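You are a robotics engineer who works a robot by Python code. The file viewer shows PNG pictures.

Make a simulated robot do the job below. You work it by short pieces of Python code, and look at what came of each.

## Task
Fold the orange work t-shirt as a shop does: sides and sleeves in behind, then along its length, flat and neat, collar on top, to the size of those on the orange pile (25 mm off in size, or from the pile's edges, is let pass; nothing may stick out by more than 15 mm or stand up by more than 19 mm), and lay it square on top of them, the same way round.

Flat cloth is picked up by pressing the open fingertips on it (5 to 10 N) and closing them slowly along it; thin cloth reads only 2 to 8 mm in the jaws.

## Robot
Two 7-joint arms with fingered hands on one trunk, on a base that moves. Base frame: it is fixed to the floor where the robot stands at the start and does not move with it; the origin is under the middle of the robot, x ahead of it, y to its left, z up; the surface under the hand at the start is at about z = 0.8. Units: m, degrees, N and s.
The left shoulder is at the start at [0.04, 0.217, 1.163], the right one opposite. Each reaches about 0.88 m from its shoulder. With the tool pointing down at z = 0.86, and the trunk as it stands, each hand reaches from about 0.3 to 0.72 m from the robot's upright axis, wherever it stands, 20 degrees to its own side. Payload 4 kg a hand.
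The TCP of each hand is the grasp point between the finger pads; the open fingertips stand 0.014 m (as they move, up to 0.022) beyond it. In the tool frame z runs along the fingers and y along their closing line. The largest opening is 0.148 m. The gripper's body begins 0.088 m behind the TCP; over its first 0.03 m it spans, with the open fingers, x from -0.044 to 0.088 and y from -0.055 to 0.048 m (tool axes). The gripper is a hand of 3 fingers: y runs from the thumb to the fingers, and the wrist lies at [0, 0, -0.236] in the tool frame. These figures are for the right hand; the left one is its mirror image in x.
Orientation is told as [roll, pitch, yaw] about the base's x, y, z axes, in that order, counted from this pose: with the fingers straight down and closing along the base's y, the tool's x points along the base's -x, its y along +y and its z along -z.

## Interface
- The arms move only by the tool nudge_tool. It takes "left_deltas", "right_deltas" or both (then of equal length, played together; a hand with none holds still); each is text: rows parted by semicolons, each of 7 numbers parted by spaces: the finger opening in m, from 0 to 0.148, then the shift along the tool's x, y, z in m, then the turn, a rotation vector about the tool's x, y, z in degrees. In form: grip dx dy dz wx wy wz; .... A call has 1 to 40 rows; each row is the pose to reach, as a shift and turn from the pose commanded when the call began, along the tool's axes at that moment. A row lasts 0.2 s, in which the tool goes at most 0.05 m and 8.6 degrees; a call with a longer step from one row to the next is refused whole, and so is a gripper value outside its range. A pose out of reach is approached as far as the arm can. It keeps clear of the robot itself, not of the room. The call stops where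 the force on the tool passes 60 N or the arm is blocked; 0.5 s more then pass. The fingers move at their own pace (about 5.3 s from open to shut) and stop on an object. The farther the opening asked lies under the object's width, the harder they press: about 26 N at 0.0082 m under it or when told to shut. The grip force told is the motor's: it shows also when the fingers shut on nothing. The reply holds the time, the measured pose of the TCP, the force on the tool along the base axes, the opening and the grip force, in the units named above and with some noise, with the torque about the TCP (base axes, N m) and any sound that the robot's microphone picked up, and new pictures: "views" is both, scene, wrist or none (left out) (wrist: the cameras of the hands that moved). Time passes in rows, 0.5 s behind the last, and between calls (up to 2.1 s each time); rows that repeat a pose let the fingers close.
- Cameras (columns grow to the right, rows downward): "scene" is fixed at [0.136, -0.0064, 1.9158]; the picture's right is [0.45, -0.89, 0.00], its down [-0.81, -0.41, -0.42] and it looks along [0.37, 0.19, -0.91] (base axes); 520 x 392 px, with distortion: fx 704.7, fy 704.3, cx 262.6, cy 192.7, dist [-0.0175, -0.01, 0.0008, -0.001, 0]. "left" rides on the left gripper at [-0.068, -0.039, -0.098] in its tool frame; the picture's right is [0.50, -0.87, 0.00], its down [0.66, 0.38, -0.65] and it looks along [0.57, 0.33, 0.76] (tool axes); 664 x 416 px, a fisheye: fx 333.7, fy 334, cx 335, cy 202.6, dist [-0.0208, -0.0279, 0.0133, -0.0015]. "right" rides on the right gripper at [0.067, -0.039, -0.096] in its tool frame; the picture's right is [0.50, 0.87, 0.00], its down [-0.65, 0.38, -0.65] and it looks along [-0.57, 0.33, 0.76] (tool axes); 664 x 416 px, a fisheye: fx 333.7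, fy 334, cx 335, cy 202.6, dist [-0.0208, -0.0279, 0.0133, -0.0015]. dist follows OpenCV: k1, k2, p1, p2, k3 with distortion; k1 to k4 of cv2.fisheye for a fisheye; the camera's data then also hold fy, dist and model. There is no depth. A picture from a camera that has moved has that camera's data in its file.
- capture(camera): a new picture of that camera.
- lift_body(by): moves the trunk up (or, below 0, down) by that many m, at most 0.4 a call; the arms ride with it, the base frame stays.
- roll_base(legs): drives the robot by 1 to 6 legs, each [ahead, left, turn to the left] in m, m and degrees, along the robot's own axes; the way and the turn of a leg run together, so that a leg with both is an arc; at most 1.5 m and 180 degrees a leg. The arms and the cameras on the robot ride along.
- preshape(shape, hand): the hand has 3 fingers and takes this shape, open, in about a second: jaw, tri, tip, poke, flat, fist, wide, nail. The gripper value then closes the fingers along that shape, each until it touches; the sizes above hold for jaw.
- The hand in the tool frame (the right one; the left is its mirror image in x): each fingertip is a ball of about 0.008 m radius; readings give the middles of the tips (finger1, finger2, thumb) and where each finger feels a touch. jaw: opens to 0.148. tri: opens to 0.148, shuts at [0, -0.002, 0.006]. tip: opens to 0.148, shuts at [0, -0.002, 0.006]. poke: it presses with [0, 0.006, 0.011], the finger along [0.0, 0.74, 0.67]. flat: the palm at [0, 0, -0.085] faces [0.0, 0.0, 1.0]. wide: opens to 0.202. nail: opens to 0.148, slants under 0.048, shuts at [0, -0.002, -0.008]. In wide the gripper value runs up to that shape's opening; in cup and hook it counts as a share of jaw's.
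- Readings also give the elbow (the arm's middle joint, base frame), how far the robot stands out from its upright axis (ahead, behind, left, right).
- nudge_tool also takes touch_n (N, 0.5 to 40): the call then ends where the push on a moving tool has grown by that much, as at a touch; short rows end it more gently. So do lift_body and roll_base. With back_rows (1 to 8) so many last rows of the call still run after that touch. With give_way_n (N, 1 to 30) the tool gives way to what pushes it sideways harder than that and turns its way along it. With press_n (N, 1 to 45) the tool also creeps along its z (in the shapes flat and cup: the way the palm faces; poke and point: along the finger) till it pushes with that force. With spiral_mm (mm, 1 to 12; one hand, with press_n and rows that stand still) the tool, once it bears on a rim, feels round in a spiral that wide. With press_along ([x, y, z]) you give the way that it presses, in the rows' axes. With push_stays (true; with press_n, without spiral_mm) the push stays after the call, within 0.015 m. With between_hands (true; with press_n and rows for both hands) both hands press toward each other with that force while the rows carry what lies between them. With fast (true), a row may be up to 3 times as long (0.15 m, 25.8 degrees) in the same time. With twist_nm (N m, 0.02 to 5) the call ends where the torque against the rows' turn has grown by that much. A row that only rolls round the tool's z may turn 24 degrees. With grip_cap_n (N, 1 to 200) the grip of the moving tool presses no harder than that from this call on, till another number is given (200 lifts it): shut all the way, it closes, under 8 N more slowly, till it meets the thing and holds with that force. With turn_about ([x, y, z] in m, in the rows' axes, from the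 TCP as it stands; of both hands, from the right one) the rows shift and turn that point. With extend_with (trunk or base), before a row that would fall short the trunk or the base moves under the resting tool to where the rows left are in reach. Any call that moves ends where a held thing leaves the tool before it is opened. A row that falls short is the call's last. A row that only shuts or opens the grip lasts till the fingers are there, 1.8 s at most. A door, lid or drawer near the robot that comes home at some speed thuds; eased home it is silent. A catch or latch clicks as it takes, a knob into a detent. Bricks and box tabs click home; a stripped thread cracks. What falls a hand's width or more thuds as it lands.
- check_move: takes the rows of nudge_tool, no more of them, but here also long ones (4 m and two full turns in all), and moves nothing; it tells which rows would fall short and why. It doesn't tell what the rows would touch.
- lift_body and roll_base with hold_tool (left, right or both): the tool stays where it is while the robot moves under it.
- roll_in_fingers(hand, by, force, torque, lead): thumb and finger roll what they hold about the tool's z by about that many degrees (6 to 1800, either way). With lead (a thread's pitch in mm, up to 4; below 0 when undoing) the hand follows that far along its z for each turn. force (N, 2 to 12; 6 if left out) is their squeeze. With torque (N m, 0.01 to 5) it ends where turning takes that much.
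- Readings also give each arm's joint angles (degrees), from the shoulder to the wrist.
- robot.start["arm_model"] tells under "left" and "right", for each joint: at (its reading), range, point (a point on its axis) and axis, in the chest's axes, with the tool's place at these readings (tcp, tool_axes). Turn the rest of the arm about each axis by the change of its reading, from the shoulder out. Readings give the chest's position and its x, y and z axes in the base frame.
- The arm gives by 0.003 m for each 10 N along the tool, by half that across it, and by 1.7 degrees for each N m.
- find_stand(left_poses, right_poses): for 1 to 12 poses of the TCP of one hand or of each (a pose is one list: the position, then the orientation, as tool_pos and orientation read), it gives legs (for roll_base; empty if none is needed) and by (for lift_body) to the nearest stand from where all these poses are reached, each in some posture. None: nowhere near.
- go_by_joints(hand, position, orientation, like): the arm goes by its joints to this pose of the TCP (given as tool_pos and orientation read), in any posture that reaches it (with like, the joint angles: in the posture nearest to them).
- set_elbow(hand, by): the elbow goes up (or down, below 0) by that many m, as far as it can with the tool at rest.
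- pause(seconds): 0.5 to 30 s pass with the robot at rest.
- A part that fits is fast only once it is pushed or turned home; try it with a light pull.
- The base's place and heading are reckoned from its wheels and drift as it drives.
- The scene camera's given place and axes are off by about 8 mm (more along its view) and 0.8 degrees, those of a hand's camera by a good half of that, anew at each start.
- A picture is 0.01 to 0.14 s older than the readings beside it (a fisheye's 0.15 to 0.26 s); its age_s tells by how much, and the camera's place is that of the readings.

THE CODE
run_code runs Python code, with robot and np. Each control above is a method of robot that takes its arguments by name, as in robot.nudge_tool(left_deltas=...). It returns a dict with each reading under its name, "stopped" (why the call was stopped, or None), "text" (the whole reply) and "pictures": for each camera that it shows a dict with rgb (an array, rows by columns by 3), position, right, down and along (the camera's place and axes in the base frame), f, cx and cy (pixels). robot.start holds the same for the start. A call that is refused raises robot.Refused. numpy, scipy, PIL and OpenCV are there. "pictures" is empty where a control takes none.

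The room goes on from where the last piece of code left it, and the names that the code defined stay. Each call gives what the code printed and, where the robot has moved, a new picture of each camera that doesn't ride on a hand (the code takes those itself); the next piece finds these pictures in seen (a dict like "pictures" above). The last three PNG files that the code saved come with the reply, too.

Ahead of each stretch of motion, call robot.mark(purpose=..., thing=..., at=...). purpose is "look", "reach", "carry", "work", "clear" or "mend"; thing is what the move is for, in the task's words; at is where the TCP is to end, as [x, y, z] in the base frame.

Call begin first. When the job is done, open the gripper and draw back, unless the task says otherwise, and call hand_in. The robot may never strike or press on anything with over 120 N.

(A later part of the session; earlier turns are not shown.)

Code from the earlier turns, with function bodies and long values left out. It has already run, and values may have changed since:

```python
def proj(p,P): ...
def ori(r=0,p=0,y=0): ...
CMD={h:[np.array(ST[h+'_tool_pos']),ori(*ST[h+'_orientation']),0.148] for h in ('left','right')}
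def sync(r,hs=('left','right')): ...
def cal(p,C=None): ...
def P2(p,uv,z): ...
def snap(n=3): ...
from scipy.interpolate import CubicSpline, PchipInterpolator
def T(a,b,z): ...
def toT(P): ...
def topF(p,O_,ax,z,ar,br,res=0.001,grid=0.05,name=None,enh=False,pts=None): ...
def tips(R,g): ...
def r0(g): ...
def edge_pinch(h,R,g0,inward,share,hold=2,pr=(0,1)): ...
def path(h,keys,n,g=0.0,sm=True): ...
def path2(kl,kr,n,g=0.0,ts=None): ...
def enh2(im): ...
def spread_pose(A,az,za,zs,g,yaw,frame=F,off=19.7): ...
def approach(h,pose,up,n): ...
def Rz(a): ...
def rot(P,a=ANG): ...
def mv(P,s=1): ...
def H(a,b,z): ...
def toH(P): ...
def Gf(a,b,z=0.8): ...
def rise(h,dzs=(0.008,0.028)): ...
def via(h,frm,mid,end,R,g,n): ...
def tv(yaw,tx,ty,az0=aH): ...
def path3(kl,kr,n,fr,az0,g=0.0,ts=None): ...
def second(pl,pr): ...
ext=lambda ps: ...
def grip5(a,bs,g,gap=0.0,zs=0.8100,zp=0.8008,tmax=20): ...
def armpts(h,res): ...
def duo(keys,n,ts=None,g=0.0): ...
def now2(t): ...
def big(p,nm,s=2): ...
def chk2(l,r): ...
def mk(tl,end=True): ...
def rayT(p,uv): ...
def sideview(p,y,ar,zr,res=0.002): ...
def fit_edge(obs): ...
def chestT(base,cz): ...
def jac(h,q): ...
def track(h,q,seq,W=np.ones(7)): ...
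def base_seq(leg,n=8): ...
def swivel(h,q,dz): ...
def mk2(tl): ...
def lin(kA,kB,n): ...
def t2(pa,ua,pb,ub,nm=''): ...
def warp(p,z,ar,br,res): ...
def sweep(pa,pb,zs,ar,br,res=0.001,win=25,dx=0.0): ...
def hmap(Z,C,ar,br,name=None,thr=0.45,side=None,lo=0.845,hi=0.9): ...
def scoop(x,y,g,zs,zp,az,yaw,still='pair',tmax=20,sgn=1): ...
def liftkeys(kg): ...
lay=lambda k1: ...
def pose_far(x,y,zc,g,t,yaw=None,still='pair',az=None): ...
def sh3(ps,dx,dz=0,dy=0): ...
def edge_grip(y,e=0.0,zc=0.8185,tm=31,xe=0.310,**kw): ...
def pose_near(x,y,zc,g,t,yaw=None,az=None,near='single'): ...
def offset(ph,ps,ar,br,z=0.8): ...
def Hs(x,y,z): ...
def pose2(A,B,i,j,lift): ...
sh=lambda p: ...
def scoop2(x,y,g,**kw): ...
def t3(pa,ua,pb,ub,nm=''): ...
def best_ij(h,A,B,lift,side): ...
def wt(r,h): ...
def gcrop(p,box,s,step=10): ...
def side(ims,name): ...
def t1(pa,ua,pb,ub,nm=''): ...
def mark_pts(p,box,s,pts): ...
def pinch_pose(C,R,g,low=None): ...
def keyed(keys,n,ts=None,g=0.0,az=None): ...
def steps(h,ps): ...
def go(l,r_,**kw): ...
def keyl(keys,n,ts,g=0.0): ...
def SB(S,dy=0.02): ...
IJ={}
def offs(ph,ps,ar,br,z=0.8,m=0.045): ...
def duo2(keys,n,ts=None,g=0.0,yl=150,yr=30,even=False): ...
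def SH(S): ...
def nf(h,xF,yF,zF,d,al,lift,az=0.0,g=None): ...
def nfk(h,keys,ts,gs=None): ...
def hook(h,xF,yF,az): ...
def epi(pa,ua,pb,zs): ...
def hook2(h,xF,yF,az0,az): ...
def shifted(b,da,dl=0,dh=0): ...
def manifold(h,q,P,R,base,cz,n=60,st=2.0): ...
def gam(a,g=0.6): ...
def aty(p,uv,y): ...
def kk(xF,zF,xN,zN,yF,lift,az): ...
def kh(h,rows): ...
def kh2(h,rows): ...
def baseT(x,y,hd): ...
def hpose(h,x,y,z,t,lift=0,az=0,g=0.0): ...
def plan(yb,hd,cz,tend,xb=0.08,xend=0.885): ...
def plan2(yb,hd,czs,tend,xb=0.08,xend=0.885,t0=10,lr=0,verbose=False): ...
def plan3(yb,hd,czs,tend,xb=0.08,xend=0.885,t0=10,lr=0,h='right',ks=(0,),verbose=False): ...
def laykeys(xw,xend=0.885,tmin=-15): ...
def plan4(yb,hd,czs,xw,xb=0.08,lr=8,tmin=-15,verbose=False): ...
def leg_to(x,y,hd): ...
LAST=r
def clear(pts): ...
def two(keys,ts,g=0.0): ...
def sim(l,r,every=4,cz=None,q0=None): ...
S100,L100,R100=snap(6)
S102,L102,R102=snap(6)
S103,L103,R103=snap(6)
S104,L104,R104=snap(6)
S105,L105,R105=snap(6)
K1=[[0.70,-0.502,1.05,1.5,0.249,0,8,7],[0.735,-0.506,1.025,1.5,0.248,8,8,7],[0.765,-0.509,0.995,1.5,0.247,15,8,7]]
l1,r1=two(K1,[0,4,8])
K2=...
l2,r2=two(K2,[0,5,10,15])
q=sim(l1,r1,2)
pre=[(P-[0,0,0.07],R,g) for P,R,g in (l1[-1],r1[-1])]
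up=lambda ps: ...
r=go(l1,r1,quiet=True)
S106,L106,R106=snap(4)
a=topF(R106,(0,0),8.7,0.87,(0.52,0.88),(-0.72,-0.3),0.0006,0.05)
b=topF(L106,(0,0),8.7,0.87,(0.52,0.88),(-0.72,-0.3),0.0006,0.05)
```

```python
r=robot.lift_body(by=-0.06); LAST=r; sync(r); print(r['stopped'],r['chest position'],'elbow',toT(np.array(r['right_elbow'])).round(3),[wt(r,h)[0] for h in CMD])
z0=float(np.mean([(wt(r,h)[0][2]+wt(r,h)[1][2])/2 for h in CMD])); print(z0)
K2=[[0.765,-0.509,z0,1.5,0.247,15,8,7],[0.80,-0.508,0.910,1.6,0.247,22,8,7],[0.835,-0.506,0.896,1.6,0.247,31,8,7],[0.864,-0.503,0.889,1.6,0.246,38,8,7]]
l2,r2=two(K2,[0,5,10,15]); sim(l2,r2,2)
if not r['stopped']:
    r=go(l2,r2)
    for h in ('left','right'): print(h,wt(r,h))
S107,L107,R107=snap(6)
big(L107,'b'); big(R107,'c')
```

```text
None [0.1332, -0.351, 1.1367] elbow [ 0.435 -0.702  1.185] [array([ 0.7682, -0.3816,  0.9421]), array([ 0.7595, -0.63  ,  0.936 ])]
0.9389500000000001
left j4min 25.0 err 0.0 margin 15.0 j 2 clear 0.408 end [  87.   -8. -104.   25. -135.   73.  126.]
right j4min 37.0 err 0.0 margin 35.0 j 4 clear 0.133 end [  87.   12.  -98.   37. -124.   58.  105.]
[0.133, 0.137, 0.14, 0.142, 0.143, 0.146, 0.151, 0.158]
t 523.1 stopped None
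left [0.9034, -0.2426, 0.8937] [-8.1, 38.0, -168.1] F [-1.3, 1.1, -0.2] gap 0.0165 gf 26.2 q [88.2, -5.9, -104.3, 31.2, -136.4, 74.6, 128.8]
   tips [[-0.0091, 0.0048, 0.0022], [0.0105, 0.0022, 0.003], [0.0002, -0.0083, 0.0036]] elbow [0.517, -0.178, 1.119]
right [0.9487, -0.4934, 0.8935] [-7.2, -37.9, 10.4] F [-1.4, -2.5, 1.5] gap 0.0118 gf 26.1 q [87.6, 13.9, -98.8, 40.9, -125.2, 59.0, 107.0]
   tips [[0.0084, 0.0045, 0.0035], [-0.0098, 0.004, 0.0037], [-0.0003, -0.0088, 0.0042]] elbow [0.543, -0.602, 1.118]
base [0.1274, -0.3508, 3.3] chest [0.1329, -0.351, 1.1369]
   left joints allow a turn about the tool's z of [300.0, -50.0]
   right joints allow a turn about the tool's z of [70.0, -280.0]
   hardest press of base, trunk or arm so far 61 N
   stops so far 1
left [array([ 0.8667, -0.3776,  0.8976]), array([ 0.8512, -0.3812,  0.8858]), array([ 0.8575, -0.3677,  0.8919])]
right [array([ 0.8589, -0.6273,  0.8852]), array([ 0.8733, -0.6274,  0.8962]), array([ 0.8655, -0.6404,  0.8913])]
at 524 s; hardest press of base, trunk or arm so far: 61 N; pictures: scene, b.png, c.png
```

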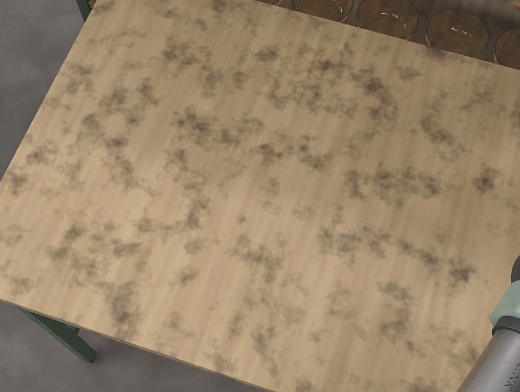

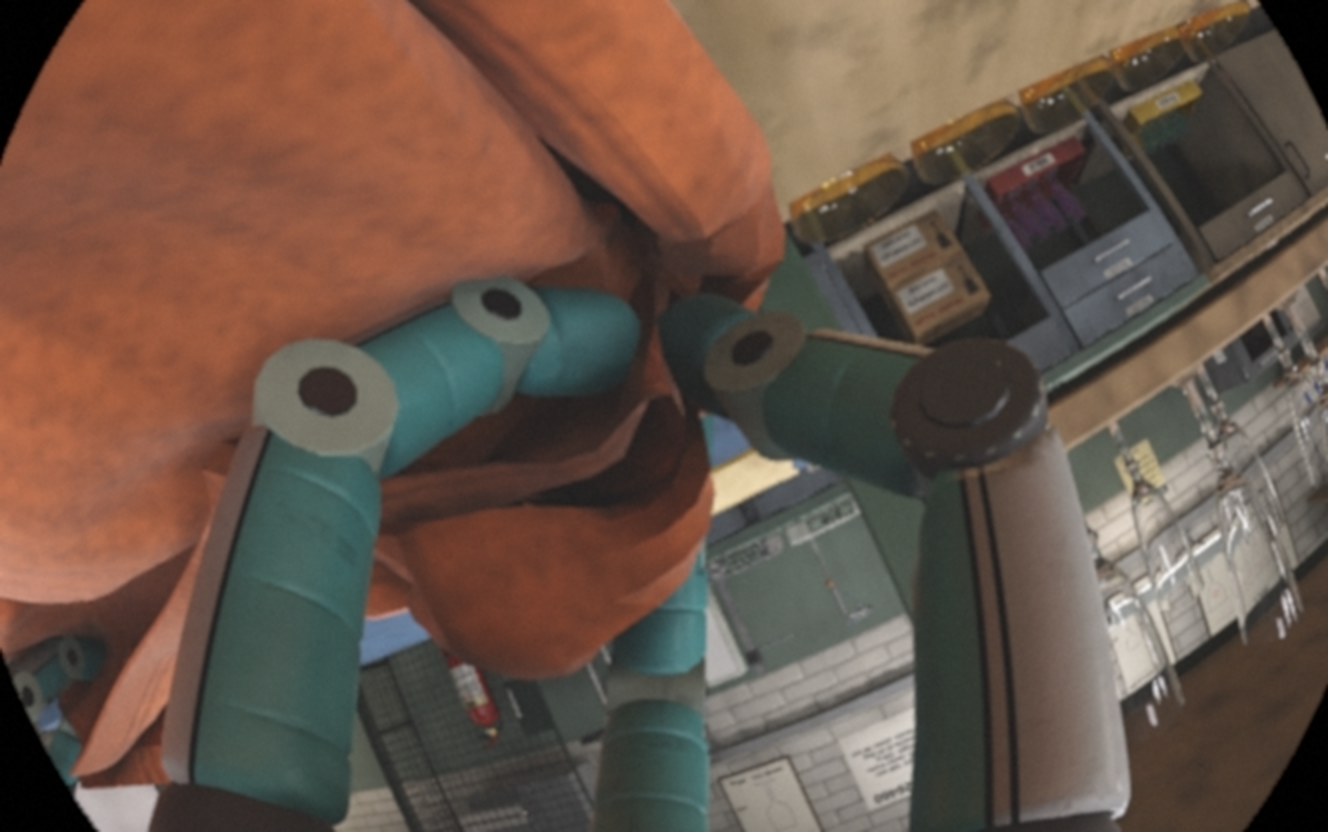

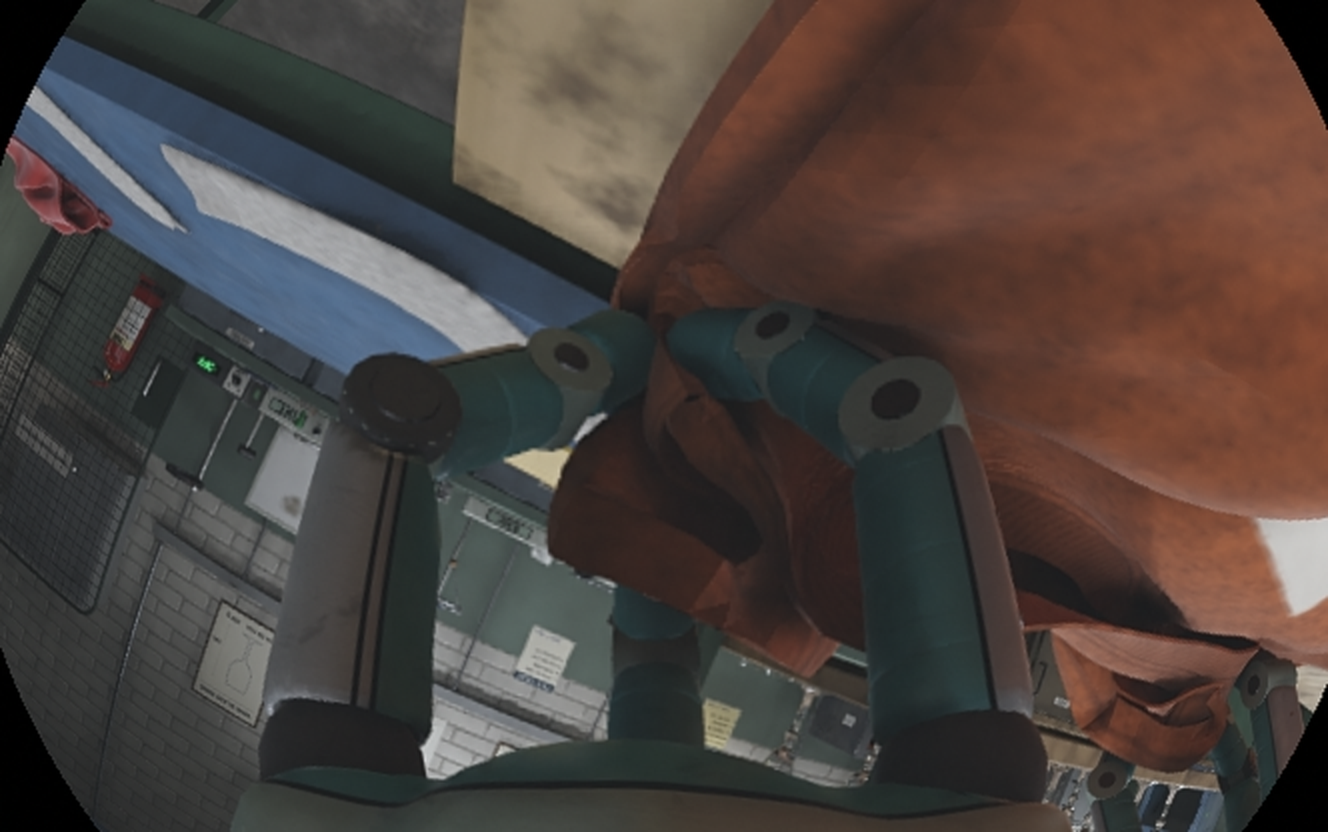

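```python
print(toT(cal(L107)['position']).round(3),toT(cal(R107)['position']).round(3))
for u in [(1255,520),(1295,612)]: print('glass top',[toT(P2(R107,u,z)).round(3).tolist() for z in (0.875,0.885,0.895)], aty(R107,np.array(u)/2,-0.53),aty(R107,np.array(u)/2,-0.483))
t2(L107,(78,778),R107,(985,470),'?')
for u in [(785,240),(770,160),(680,10),(600,240),(420,10)]: print('L',u,[toT(P2(L107,u,z)).round(3).tolist() for z in (0.86,0.875,0.89)])
for u in [(615,290),(690,130),(770,5),(700,245)]: print('R',u,[toT(P2(R107,u,z)).round(3).tolist() for z in (0.86,0.875,0.89)])
# trunk front from earlier pictures
for p,us in ((R104,[(1105,255),(1325,300),(830,20)]),(R102,[(1075,200),(1325,262),(810,2)]),(R100,[(1100,168),(1322,215),(885,2)]),(L104,[(425,62),(250,5),(520,2)])):
    print(toT(cal(p)['position']).round(3),[[toT(P2(p,u,z)).round(3)[:2].tolist() for z in (0.8,0.6)] for u in us])
print(LAST['stands out'])
side([gam(gcrop(R107,(420,150,664,416),4),0.6)],'a.png')
```

```text
[ 0.749 -0.355  0.929] [ 0.737 -0.661  0.932]
glass top [[0.789, -0.514, 0.875], [0.78, -0.54, 0.885], [0.77, -0.566, 0.895]] [ 0.7832 -0.53    0.8812] [ 0.7999 -0.483   0.8633]
glass top [[0.796, -0.426, 0.875], [0.786, -0.468, 0.885], [0.775, -0.509, 0.895]] [ 0.7698 -0.53    0.9   ] [ 0.7817 -0.483   0.8888]
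? [ 0.8177 -0.5878  0.9104] [[-16.0, -23.6], [-24.0, 49.5]]
L (785, 240) [[0.906, -0.338, 0.86], [0.872, -0.341, 0.875], [0.838, -0.345, 0.89]]
L (770, 160) [[0.866, -0.336, 0.86], [0.841, -0.34, 0.875], [0.815, -0.344, 0.89]]
L (680, 10) [[0.817, -0.342, 0.86], [0.802, -0.345, 0.875], [0.787, -0.348, 0.89]]
L (600, 240) [[0.863, -0.374, 0.86], [0.838, -0.37, 0.875], [0.813, -0.365, 0.89]]
L (420, 10) [[0.794, -0.37, 0.86], [0.784, -0.367, 0.875], [0.774, -0.363, 0.89]]
R (615, 290) [[0.905, -0.644, 0.86], [0.87, -0.648, 0.875], [0.835, -0.651, 0.89]]
R (690, 130) [[0.828, -0.654, 0.86], [0.809, -0.655, 0.875], [0.79, -0.657, 0.89]]
R (770, 5) [[0.794, -0.656, 0.86], [0.782, -0.657, 0.875], [0.77, -0.658, 0.89]]
R (700, 245) [[0.86, -0.637, 0.86], [0.834, -0.642, 0.875], [0.808, -0.647, 0.89]]
[ 0.484 -0.659  1.209] [[[0.31, -0.325], [0.225, -0.162]], [[0.099, 0.052], [-0.09, 0.399]], [[0.307, -0.601], [0.22, -0.573]]]
[ 0.483 -0.658  1.303] [[[0.311, -0.324], [0.243, -0.191]], [[0.066, 0.102], [-0.1, 0.404]], [[0.321, -0.61], [0.257, -0.591]]]
[ 0.518 -0.66   1.305] [[[0.311, -0.316], [0.229, -0.18]], [[0.079, 0.054], [-0.095, 0.337]], [[0.32, -0.561], [0.242, -0.521]]]
[ 0.491 -0.347  1.188] [[[0.317, -0.464], [0.227, -0.524]], [[0.172, -0.563], [0.008, -0.675]], [[0.319, -0.394], [0.23, -0.418]]]
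[0.84, 0.28, 0.28, 0.35]
at 524 s; hardest press of base, trunk or arm so far: 61 N; pictures: a.png
```

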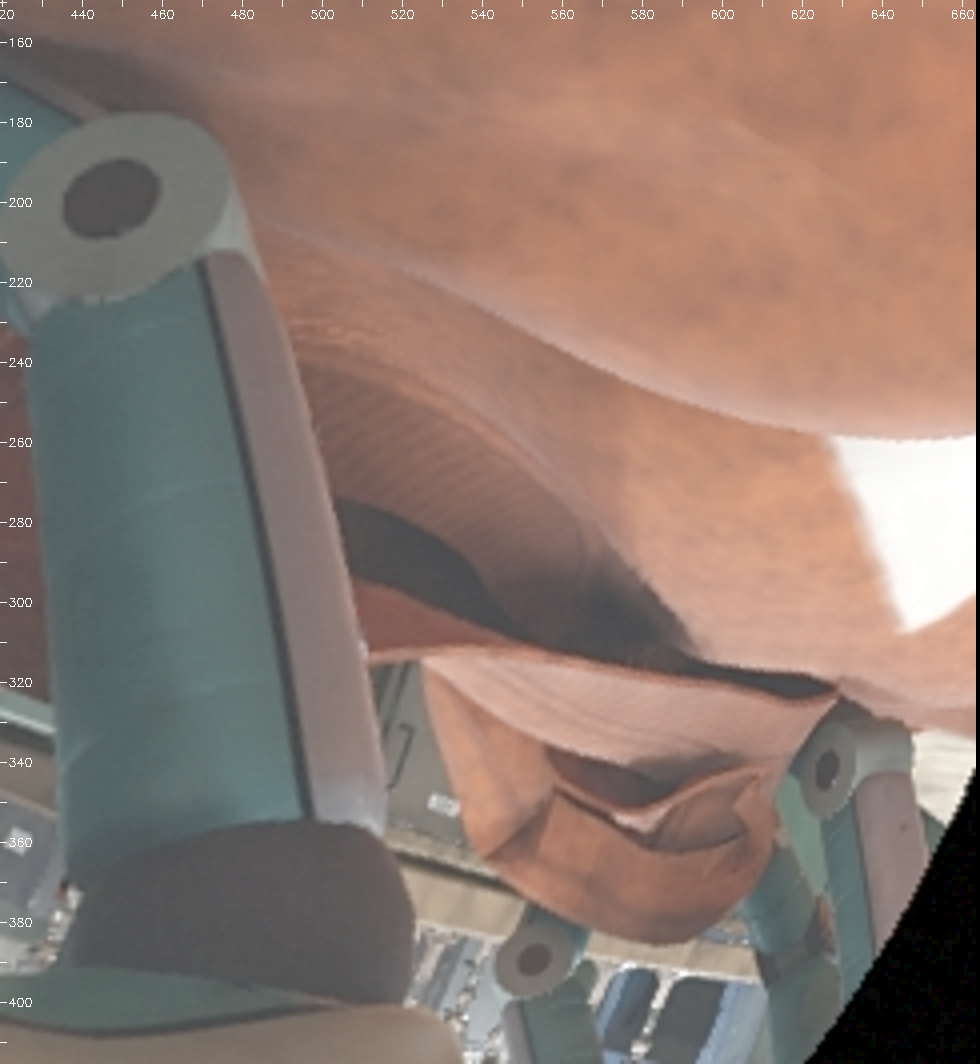

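```python
def nk(h,keys,ts):
    "keys: xN,yN,zN,d,alpha,lift,az"
    out=[]
    for xN,yN,zN,d,al,lf,az in PchipInterpolator(ts,np.array(keys,float))(np.arange(1,ts[-1]+1)):
        a=np.radians(al); out.append(nf(h,xN+d*np.cos(a)*np.cos(np.radians(az)),yN+d*np.cos(a)*np.sin(np.radians(az)),zN+d*np.sin(a),d,al,lf,az))
    return out
kl=[[0.8512,-0.3812,0.8858,0.022,38,8,3.6],[0.852,-0.382,0.884,0.045,42,8,3],[0.872,-0.384,0.890,0.043,52,7,2],[0.896,-0.385,0.898,0.040,60,6,2],[0.895,-0.385,0.925,0.040,60,6,2],[0.865,-0.385,0.965,0.040,50,6,2]]
kr=[[0.8589,-0.6273,0.8852,0.022,38,7,1.6],[0.860,-0.6265,0.884,0.045,42,7,1.6],[0.881,-0.624,0.890,0.043,52,7,2],[0.906,-0.622,0.898,0.040,60,6,2],[0.905,-0.622,0.925,0.040,60,6,2],[0.875,-0.622,0.965,0.040,50,6,2]]
ts=[0,5,10,15,18,21]
l=nk('left',kl,ts); r_=nk('right',kr,ts)
print(steps('left',l),steps('right',r_),[round(p[2],3) for p in l]); sim(l,r_,2); print(chk2(l,r_))
# where the hands would see the whole pile from
def look(h,x,y,z,t,lf=0,az=0,g=0.03): return hpose(h,x,y,z,t,lf,az,g)
def seeable(h,ps,pts):
    c=dict(cal(L107 if h=='left' else R107)); R0=ori(*LAST[h+'_orientation']); P0=np.array(LAST[h+'_tool_pos']); M=ps[1]@R0.T
    c['position']=ps[0]+M@(np.array(c['position'])-P0)
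    for k in ('right','down','along'): c[k]=M@np.array(c[k])
    return [proj(c,T(*p)).round(0).tolist() for p in pts],toT(c['position']).round(3)
cor=[(0.56,-0.36,0.87),(0.56,-0.64,0.87),(0.92,-0.36,0.87),(0.92,-0.64,0.87)]
for t in (0,-10):
  for h,y in (('left',-0.36),('right',-0.60)):
    print(h,t,seeable(h,look(h,0.58,y,1.12,t),cor))
```

```text
(np.float64(0.019), np.float64(4.81)) (np.float64(0.019), np.float64(4.81)) [0.017, 0.024, 0.03, 0.034, 0.035, 0.035, 0.035, 0.034, 0.033, 0.033, 0.032, 0.031, 0.03, 0.03, 0.029, 0.029, 0.029, 0.029, 0.029, 0.029, 0.029]
left j4min 27.0 err 0.0 margin 6.0 j 5 clear 0.411 end [  96.    1. -107.   48. -144.   73.  141.]
right j4min 36.0 err 0.0 margin 17.0 j 5 clear 0.121 end [  93.   18.  -99.   49. -131.   53.  117.]
[0.158, 0.155, 0.146, 0.136, 0.132, 0.132, 0.137, 0.14, 0.135, 0.127, 0.121]
every row is in reach
left 0 ([[316.0, 19.0], [142.0, 143.0], [437.0, 234.0], [290.0, 286.0]], array([ 0.518, -0.314,  1.214]))
right 0 ([[502.0, 135.0], [314.0, 16.0], [360.0, 283.0], [212.0, 229.0]], array([ 0.503, -0.645,  1.23 ]))
left -10 ([[338.0, 53.0], [162.0, 166.0], [452.0, 279.0], [300.0, 325.0]], array([ 0.536, -0.314,  1.223]))
right -10 ([[482.0, 158.0], [295.0, 49.0], [350.0, 321.0], [197.0, 271.0]], array([ 0.523, -0.645,  1.242]))
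at 524 s; hardest press of base, trunk or arm so far: 61 N; pictures: scene
```

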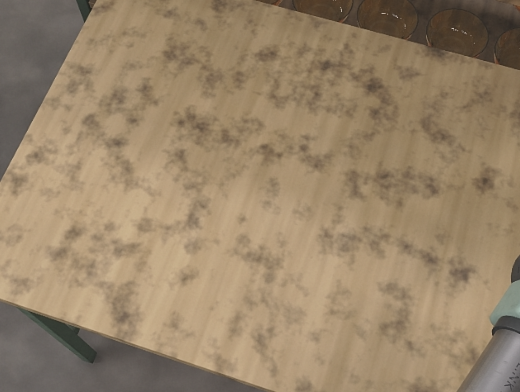

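```python
robot.mark(purpose='clear',thing='orange work t-shirt',at=list(map(float,r_[17][0])))
r=go(l[:18],r_[:18])
for h in ('left','right'): print(h,wt(r,h))
S108,L108,R108=snap(6)
big(L108,'b'); big(R108,'c')
```

```text
t 529.0 stopped None
left [0.9444, -0.2339, 0.9459] [-6.6, 60.0, -169.9] F [0.1, 2.0, -1.0] gap 0.0302 gf 0.0 q [89.9, 0.2, -109.0, 46.5, -158.5, 66.3, 155.7]
   tips [[-0.0206, 0.0106, 0.006], [0.0187, 0.0113, 0.0066], [0.0, -0.0229, 0.006]] elbow [0.52, -0.138, 1.127]
right [0.9943, -0.489, 0.945] [-6.4, -59.6, 10.9] F [-1.9, -2.2, 0.8] gap 0.0305 gf 0.0 q [85.2, 17.9, -94.7, 47.9, -147.8, 41.6, 133.2]
   tips [[0.02, 0.0121, 0.0065], [-0.0203, 0.0121, 0.0059], [-0.0002, -0.0217, 0.0055]] elbow [0.538, -0.628, 1.105]
base [0.1274, -0.3508, 3.3] chest [0.1333, -0.3509, 1.1368]
   left joints allow a turn about the tool's z of [340.0, -20.0]
   right joints allow a turn about the tool's z of [60.0, -340.0]
   hardest press of base, trunk or arm so far 61 N
   stops so far 1
left [array([ 0.9146, -0.3841,  0.9582]), array([ 0.8943, -0.384 ,  0.9245]), array([ 0.9005, -0.3506,  0.9442])]
right [array([ 0.9051, -0.6226,  0.9238]), array([ 0.9249, -0.6218,  0.9589]), array([ 0.9125, -0.6558,  0.9436])]
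at 529 s; hardest press of base, trunk or arm so far: 61 N; pictures: scene, b.png, c.png
```

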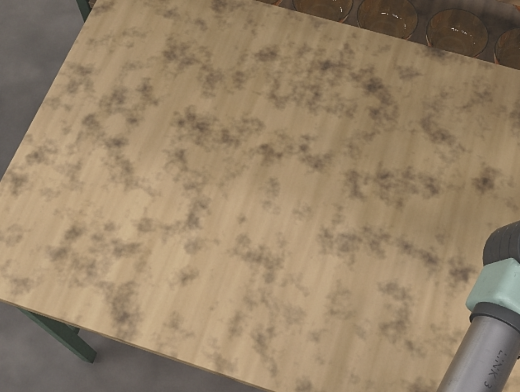

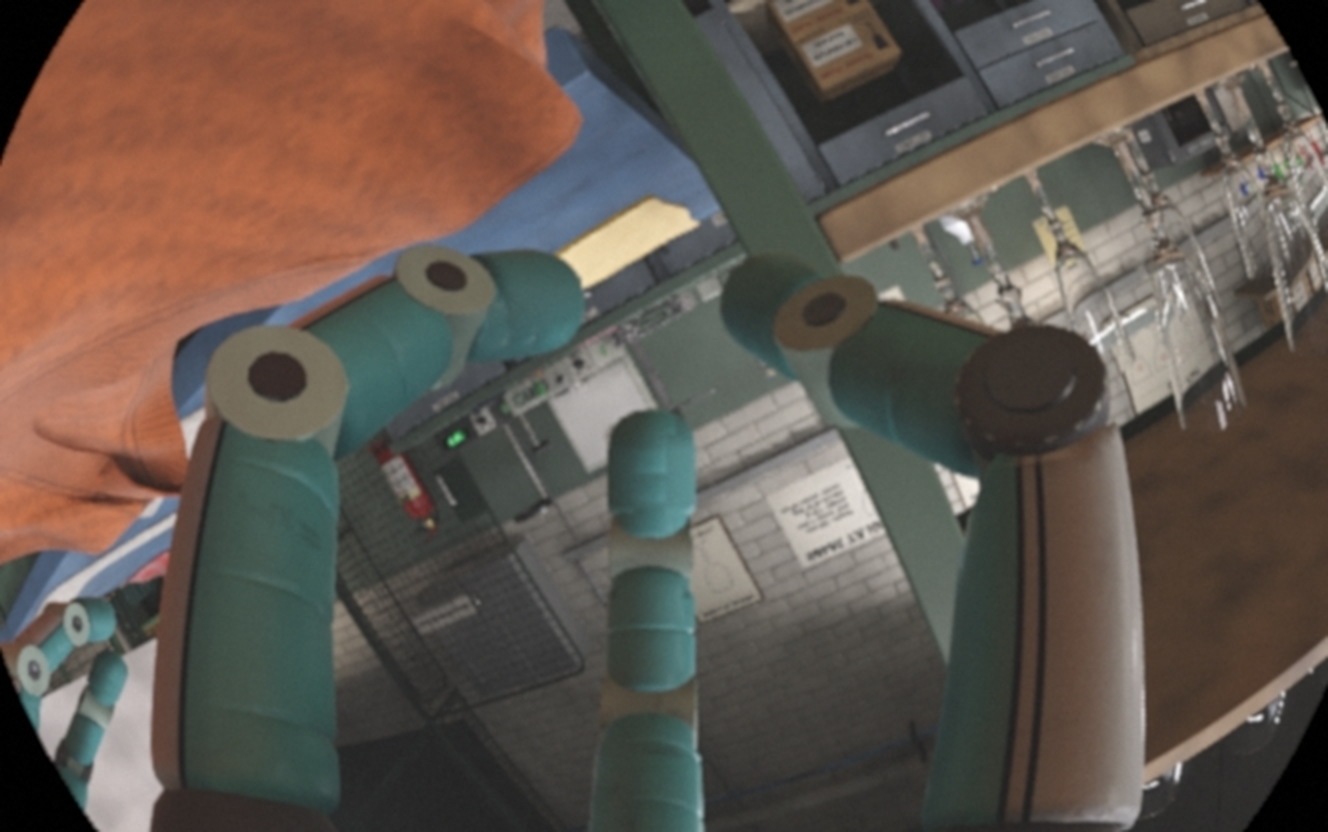

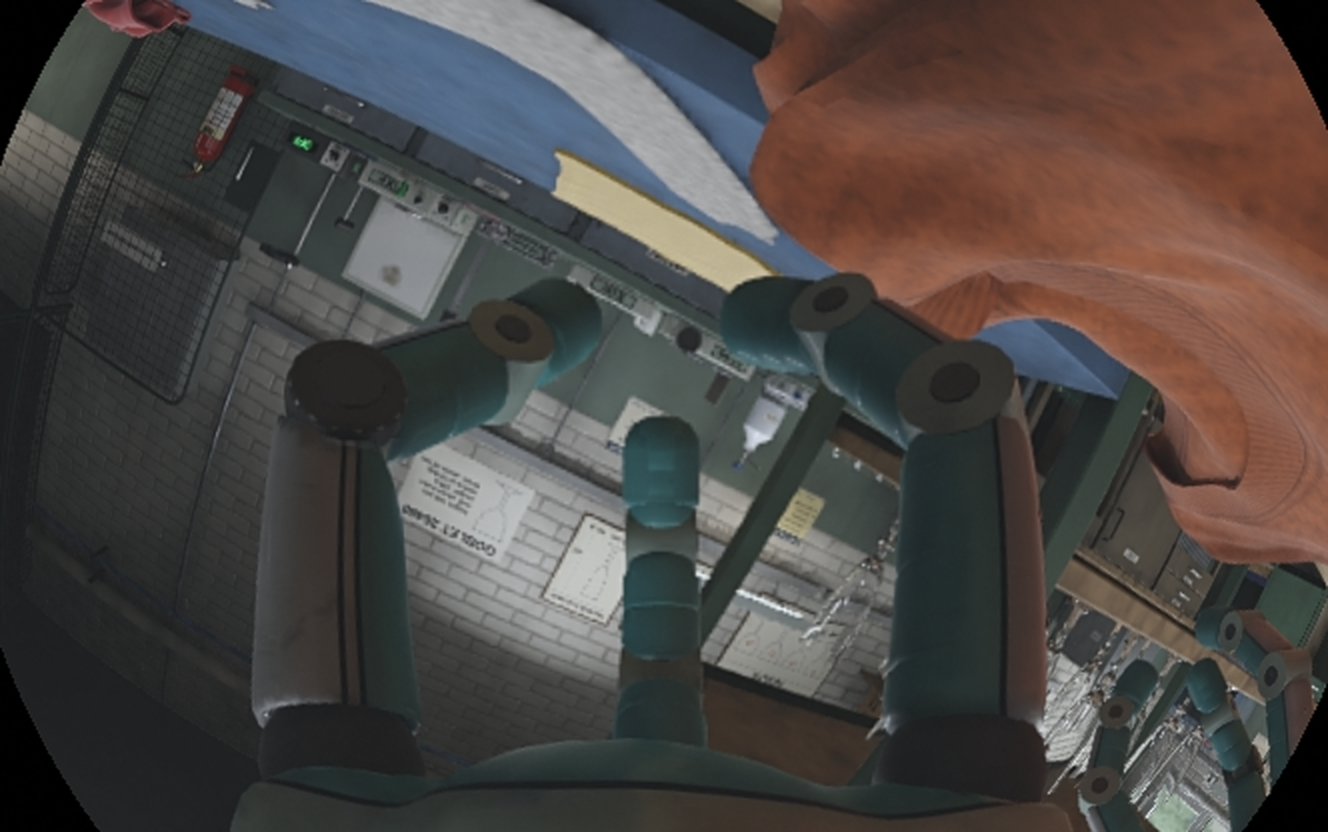

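```python
def one(h,keys,ts,gs):
    "keys: x,y,z,tilt,lift,az of the pinch point"
    K=PchipInterpolator(ts,np.array(keys,float))(np.arange(1,ts[-1]+1))
    return [hpose(h,*k,g=float(g)) for k,g in zip(K,gs if np.ndim(gs) else [gs]*len(K))]
def now1(h):
    P,R,g=CMD[h]; tp=tips(R,0.005); i,j=IJ[h]; return toT(P+(tp[i]+tp[j])/2)
pl,pr=now1('left'),now1('right'); print(pl,pr)
ts=[0,5,11,17]
l=one('left',[[*pl,60,6,2],[0.845,-0.375,0.995,37,4,1],[0.72,-0.365,1.07,6,2,0],[0.585,-0.36,1.11,-12,0,0]],ts,0.12)
r_=one('right',[[*pr,60,6,2],[0.85,-0.62,0.995,37,4,1],[0.725,-0.61,1.07,6,2,0],[0.59,-0.60,1.11,-14,0,0]],ts,0.12)
print(steps('left',l),steps('right',r_)); sim(l,r_,1)
robot.mark(purpose='clear',thing='orange work t-shirt',at=list(map(float,r_[-1][0])))
r=go(l,r_)
print('elbow',toT(np.array(r['right_elbow'])).round(3))
S109,L109,R109=snap(8)
big(L109,'b'); big(R109,'c')
a=topF(R109,(0,0),8.7,0.87,(0.48,1.0),(-0.72,-0.28),0.0007,0.05)
b=topF(L109,(0,0),8.7,0.87,(0.48,1.0),(-0.72,-0.28),0.0007,0.05)
side([b,a],'a.png')
```

```text
[ 0.90424531 -0.37863373  0.94263593] [ 0.91464459 -0.62766978  0.94263593]
(np.float64(0.0258), np.float64(5.65)) (np.float64(0.0256), np.float64(5.56))
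left j4min 39.0 err 0.0 margin 13.0 j 5 clear 0.424 end [ 116.   12. -100.   64. -102.  131.  101.]
right j4min 35.0 err 0.0 margin 25.0 j 5 clear 0.125 end [ 120.   20. -115.   58. -103.  136.   68.]
[0.127, 0.125, 0.125, 0.126, 0.129, 0.135, 0.143, 0.155, 0.166, 0.175, 0.18, 0.18, 0.179, 0.176, 0.172, 0.167, 0.161]
t 533.1 stopped None
left [0.6322, -0.2606, 1.1161] [0.0, -11.8, -171.7] F [0.4, -0.1, -0.7] gap 0.1187 gf 0.0 q [117.3, 12.6, -99.5, 66.1, -101.8, 130.7, 102.5]
   tips [[-0.0594, 0.0347, 0.0055], [0.0586, 0.0343, 0.0064], [0.0003, -0.0684, 0.0061]] elbow [0.475, -0.0629, 1.3]
right [0.6759, -0.5093, 1.1162] [-0.3, 14.3, 8.6] F [0.3, 2.5, -1.2] gap 0.1187 gf 0.1 q [121.2, 20.2, -114.3, 59.4, -103.8, 136.8, 68.6]
   tips [[0.0579, 0.0336, 0.0065], [-0.058, 0.0332, 0.0055], [0.0004, -0.0681, 0.0062]] elbow [0.492, -0.647, 1.31]
base [0.1274, -0.3508, 3.3] chest [0.1327, -0.3505, 1.1368]
   left joints allow a turn about the tool's z of [270.0, -70.0]
   right joints allow a turn about the tool's z of [120.0, -240.0]
   hardest press of base, trunk or arm so far 61 N
   stops so far 1
elbow [ 0.388 -0.714  1.31 ]
at 533 s; hardest press of base, trunk or arm so far: 61 N; pictures: scene, b.png, c.png, a.png
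```

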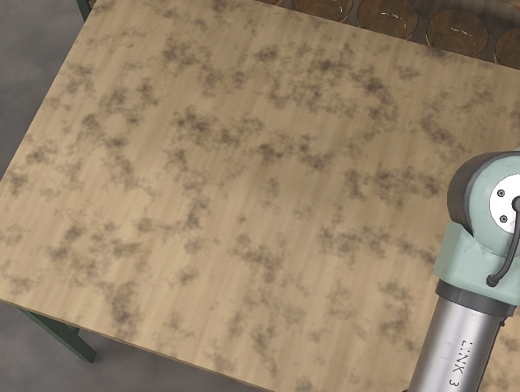

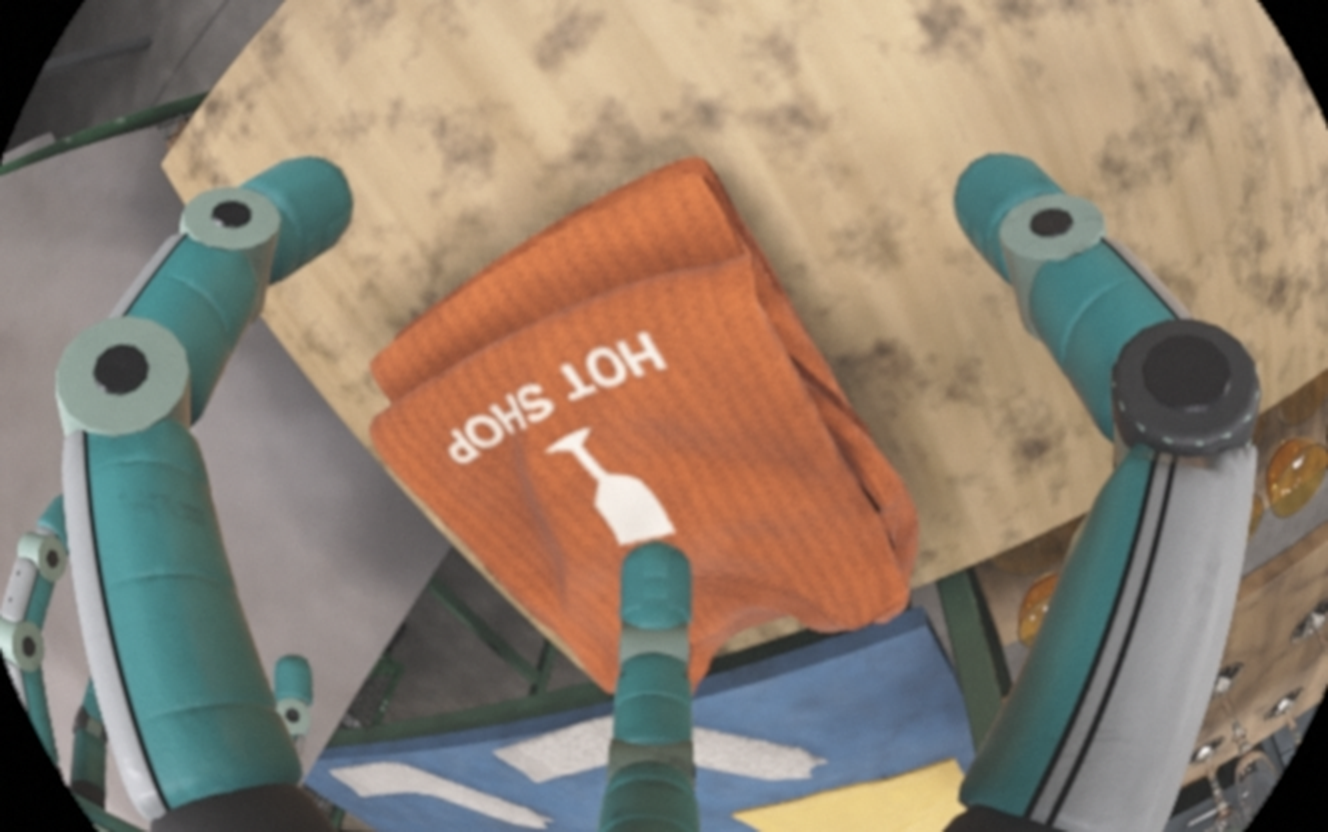

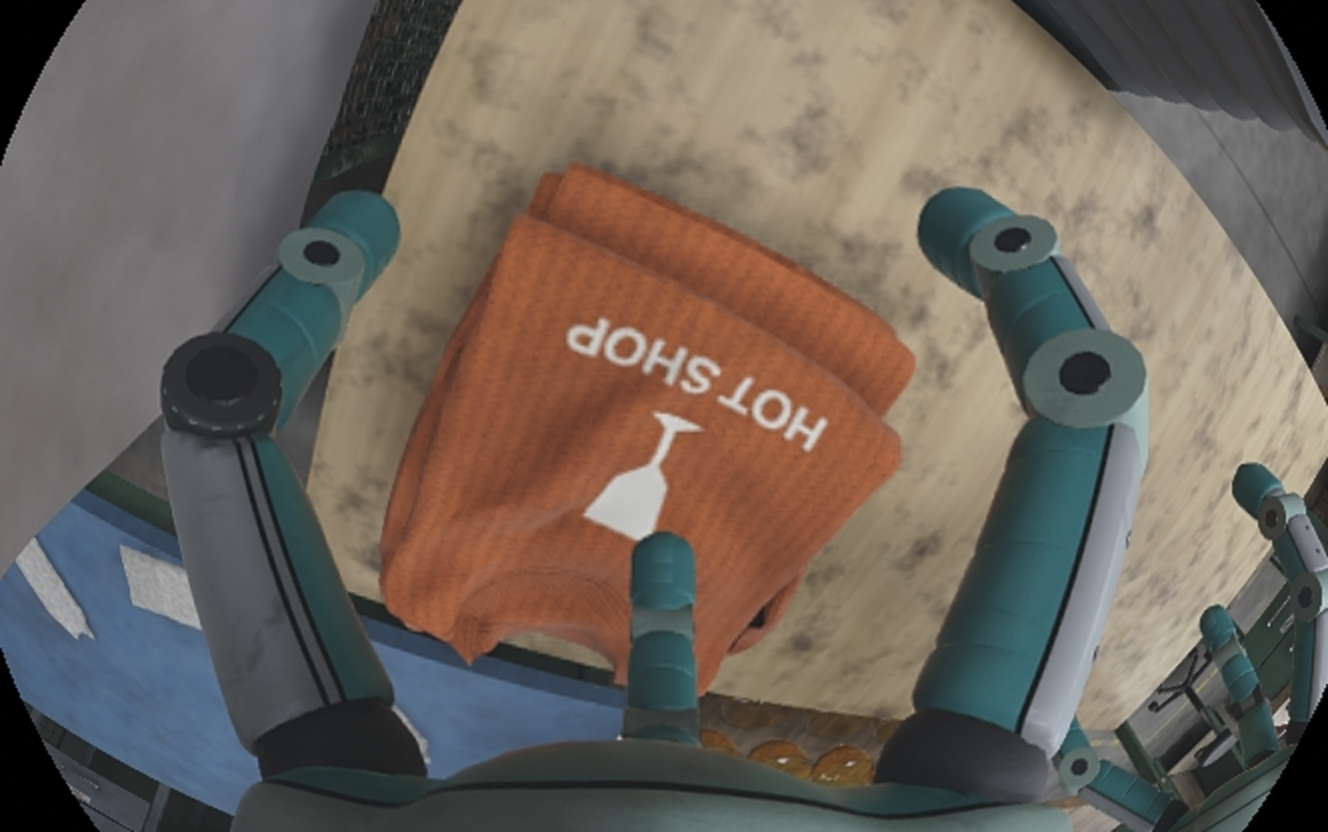

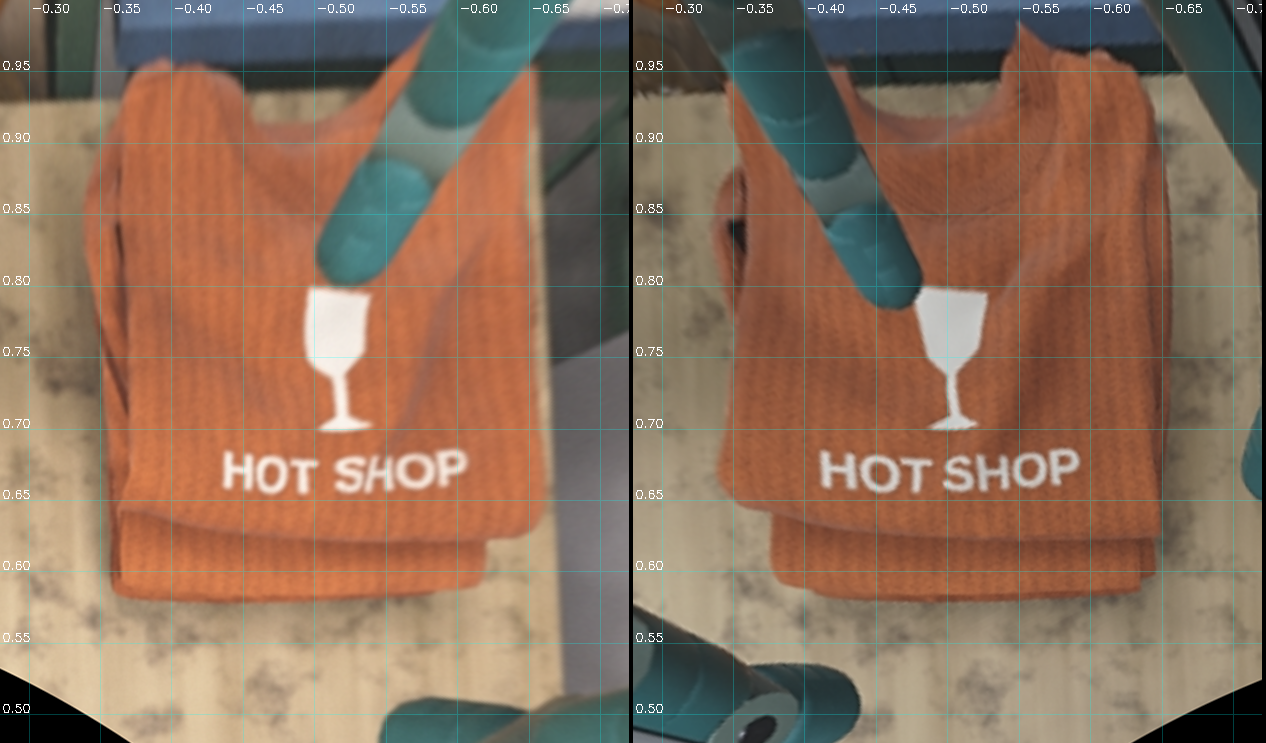

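```python
print(toT(cal(L109)['position']).round(3),toT(cal(R109)['position']).round(3))
side([gam(gcrop(L109,(170,60,480,360),4),0.9)],'b.png')
side([gam(gcrop(R109,(170,60,480,360),4),0.9)],'c.png')
```

```text
[ 0.544 -0.313  1.215] [ 0.542 -0.644  1.237]
at 533 s; hardest press of base, trunk or arm so far: 61 N; pictures: b.png, c.png
```

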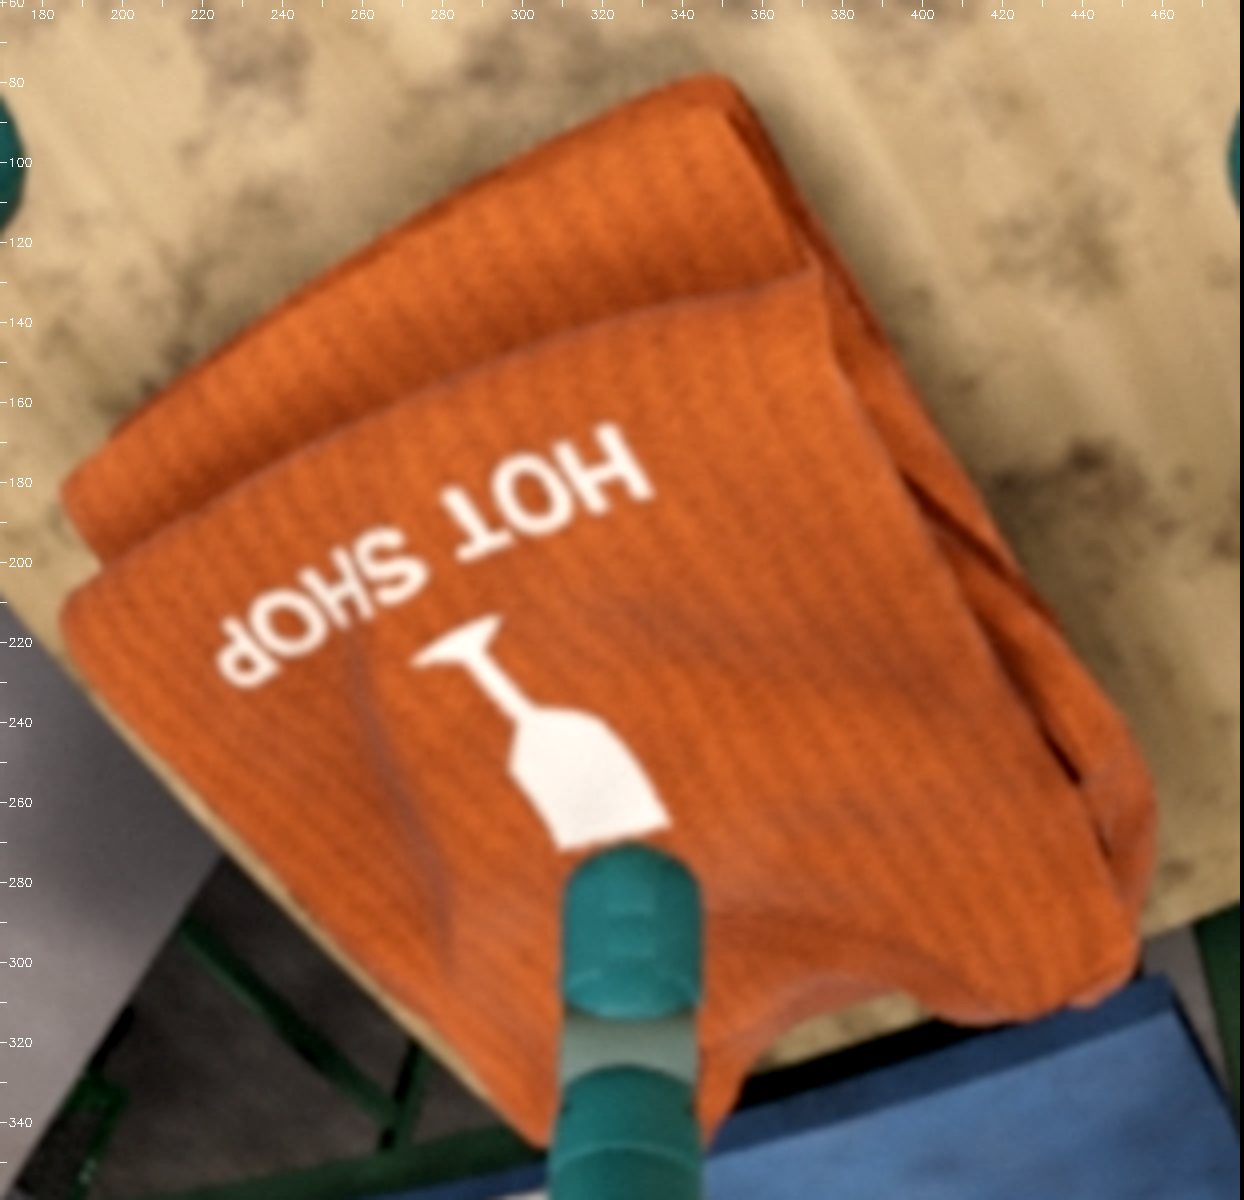

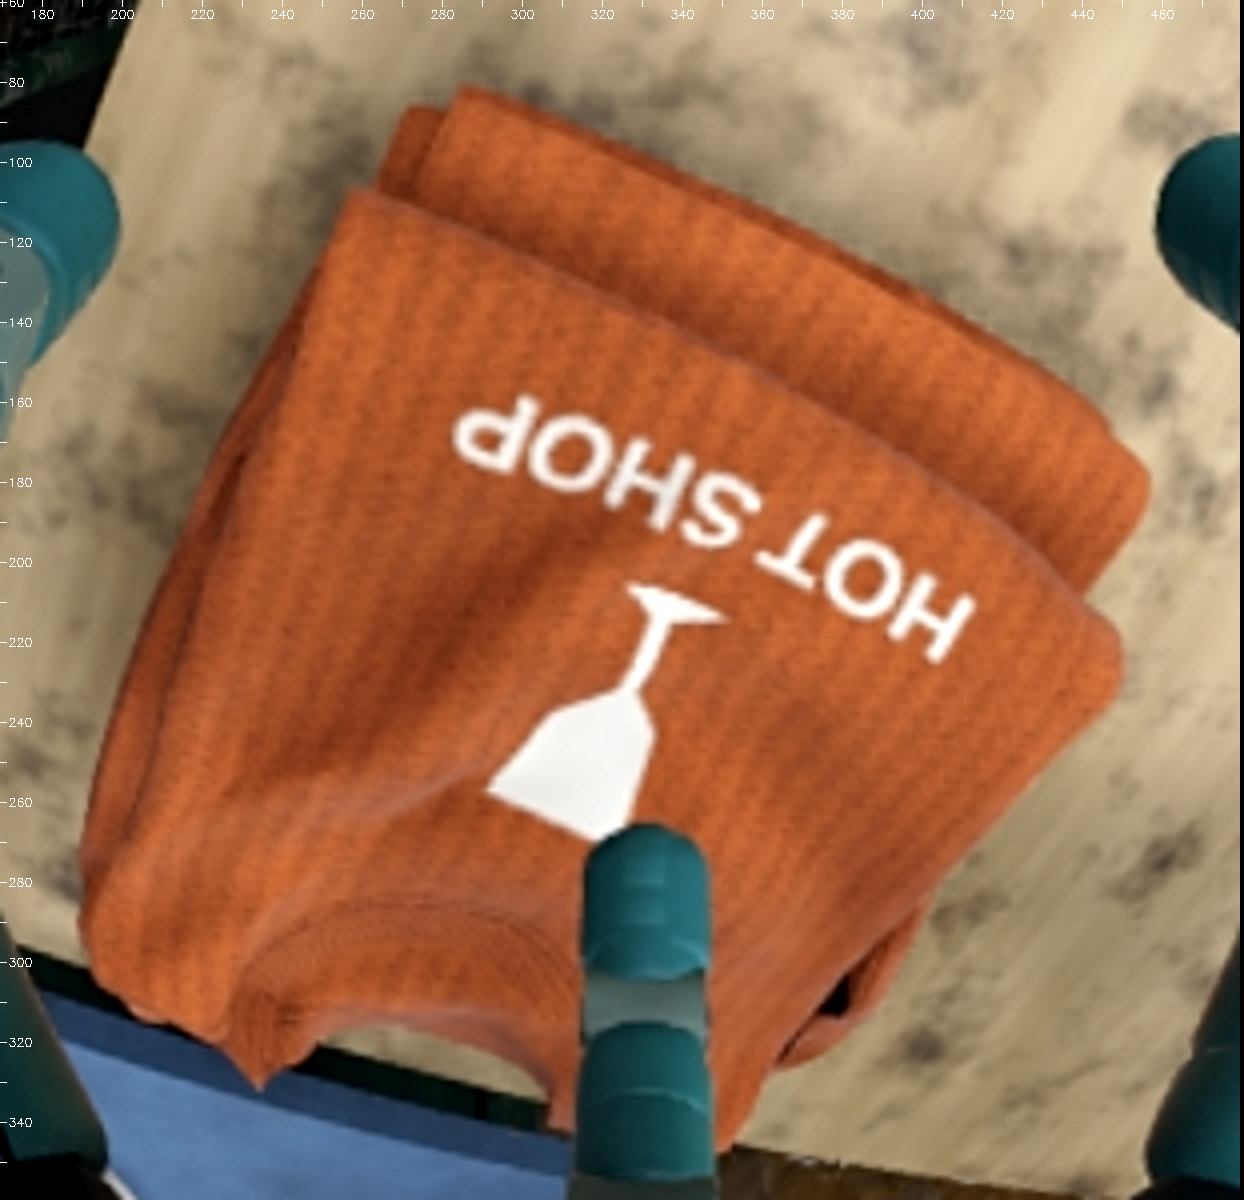

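```python
ar=(0.56,0.98); br=(-0.68,-0.32)
Z,C=sweep(L109,R109,np.arange(0.845,0.925,0.001),ar,br,win=25)
im=hmap(Z,C,ar,br,'a.png',thr=0.35,side=topF(R109,(0,0),8.7,0.885,ar,br,0.001,0.05),lo=0.845,hi=0.92)
t1(L109,(294,214),R109,(351,214),'foot L'); t1(L109,(272,225),R109,(326,206),'foot R'); t1(L109,(309,272),R109,(291,257),'glass top R')
t1(L109,(332,183),R109,(404,224),'H top L'); t1(L109,(322,166),R109,(412,209),'H bot L'); t1(L109,(231,224),R109,(290,169),'P')
t1(L109,(373,128),R109,(450,224),'near left corner'); t1(L109,(184,213),R109,(257,108),'near right corner')
t1(L109,(439,254),R109,(381,312),'left gap end')
t1(L109,(347,80),R109,(456,180),'pile near left'); t1(L109,(185,182),R109,(284,82),'pile near right')
```

```text
foot L [ 0.6927 -0.4941  0.8871] [[0.0, 0.1], [0.1, -0.1]]
foot R [ 0.6941 -0.528   0.8891] [[0.3, 0.7], [0.4, -0.8]]
glass top R [ 0.7853 -0.5319  0.8822] [[0.2, 0.5], [0.2, -0.6]]
H top L [ 0.6731 -0.4286  0.8958] [[-0.1, -0.1], [0.0, 0.0]]
H bot L [ 0.6518 -0.4292  0.8921] [[-0.0, -0.1], [0.0, 0.0]]
P [ 0.6724 -0.5855  0.881 ] [[0.5, 1.0], [0.5, -1.2]]
near left corner [ 0.6444 -0.362   0.8872] [[1.7, 3.6], [1.4, -2.8]]
near right corner [ 0.6272 -0.6492  0.8727] [[-0.0, -0.0], [0.0, 0.0]]
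left gap end [ 0.828  -0.3592  0.8856] [[-0.0, -0.0], [0.0, -0.0]]
pile near left [ 0.5934 -0.3671  0.8473] [[2.0, 3.9], [1.8, -3.0]]
pile near right [ 0.5931 -0.6345  0.8462] [[-0.6, -0.9], [-0.5, 1.2]]
at 533 s; hardest press of base, trunk or arm so far: 61 N; pictures: a.png
```

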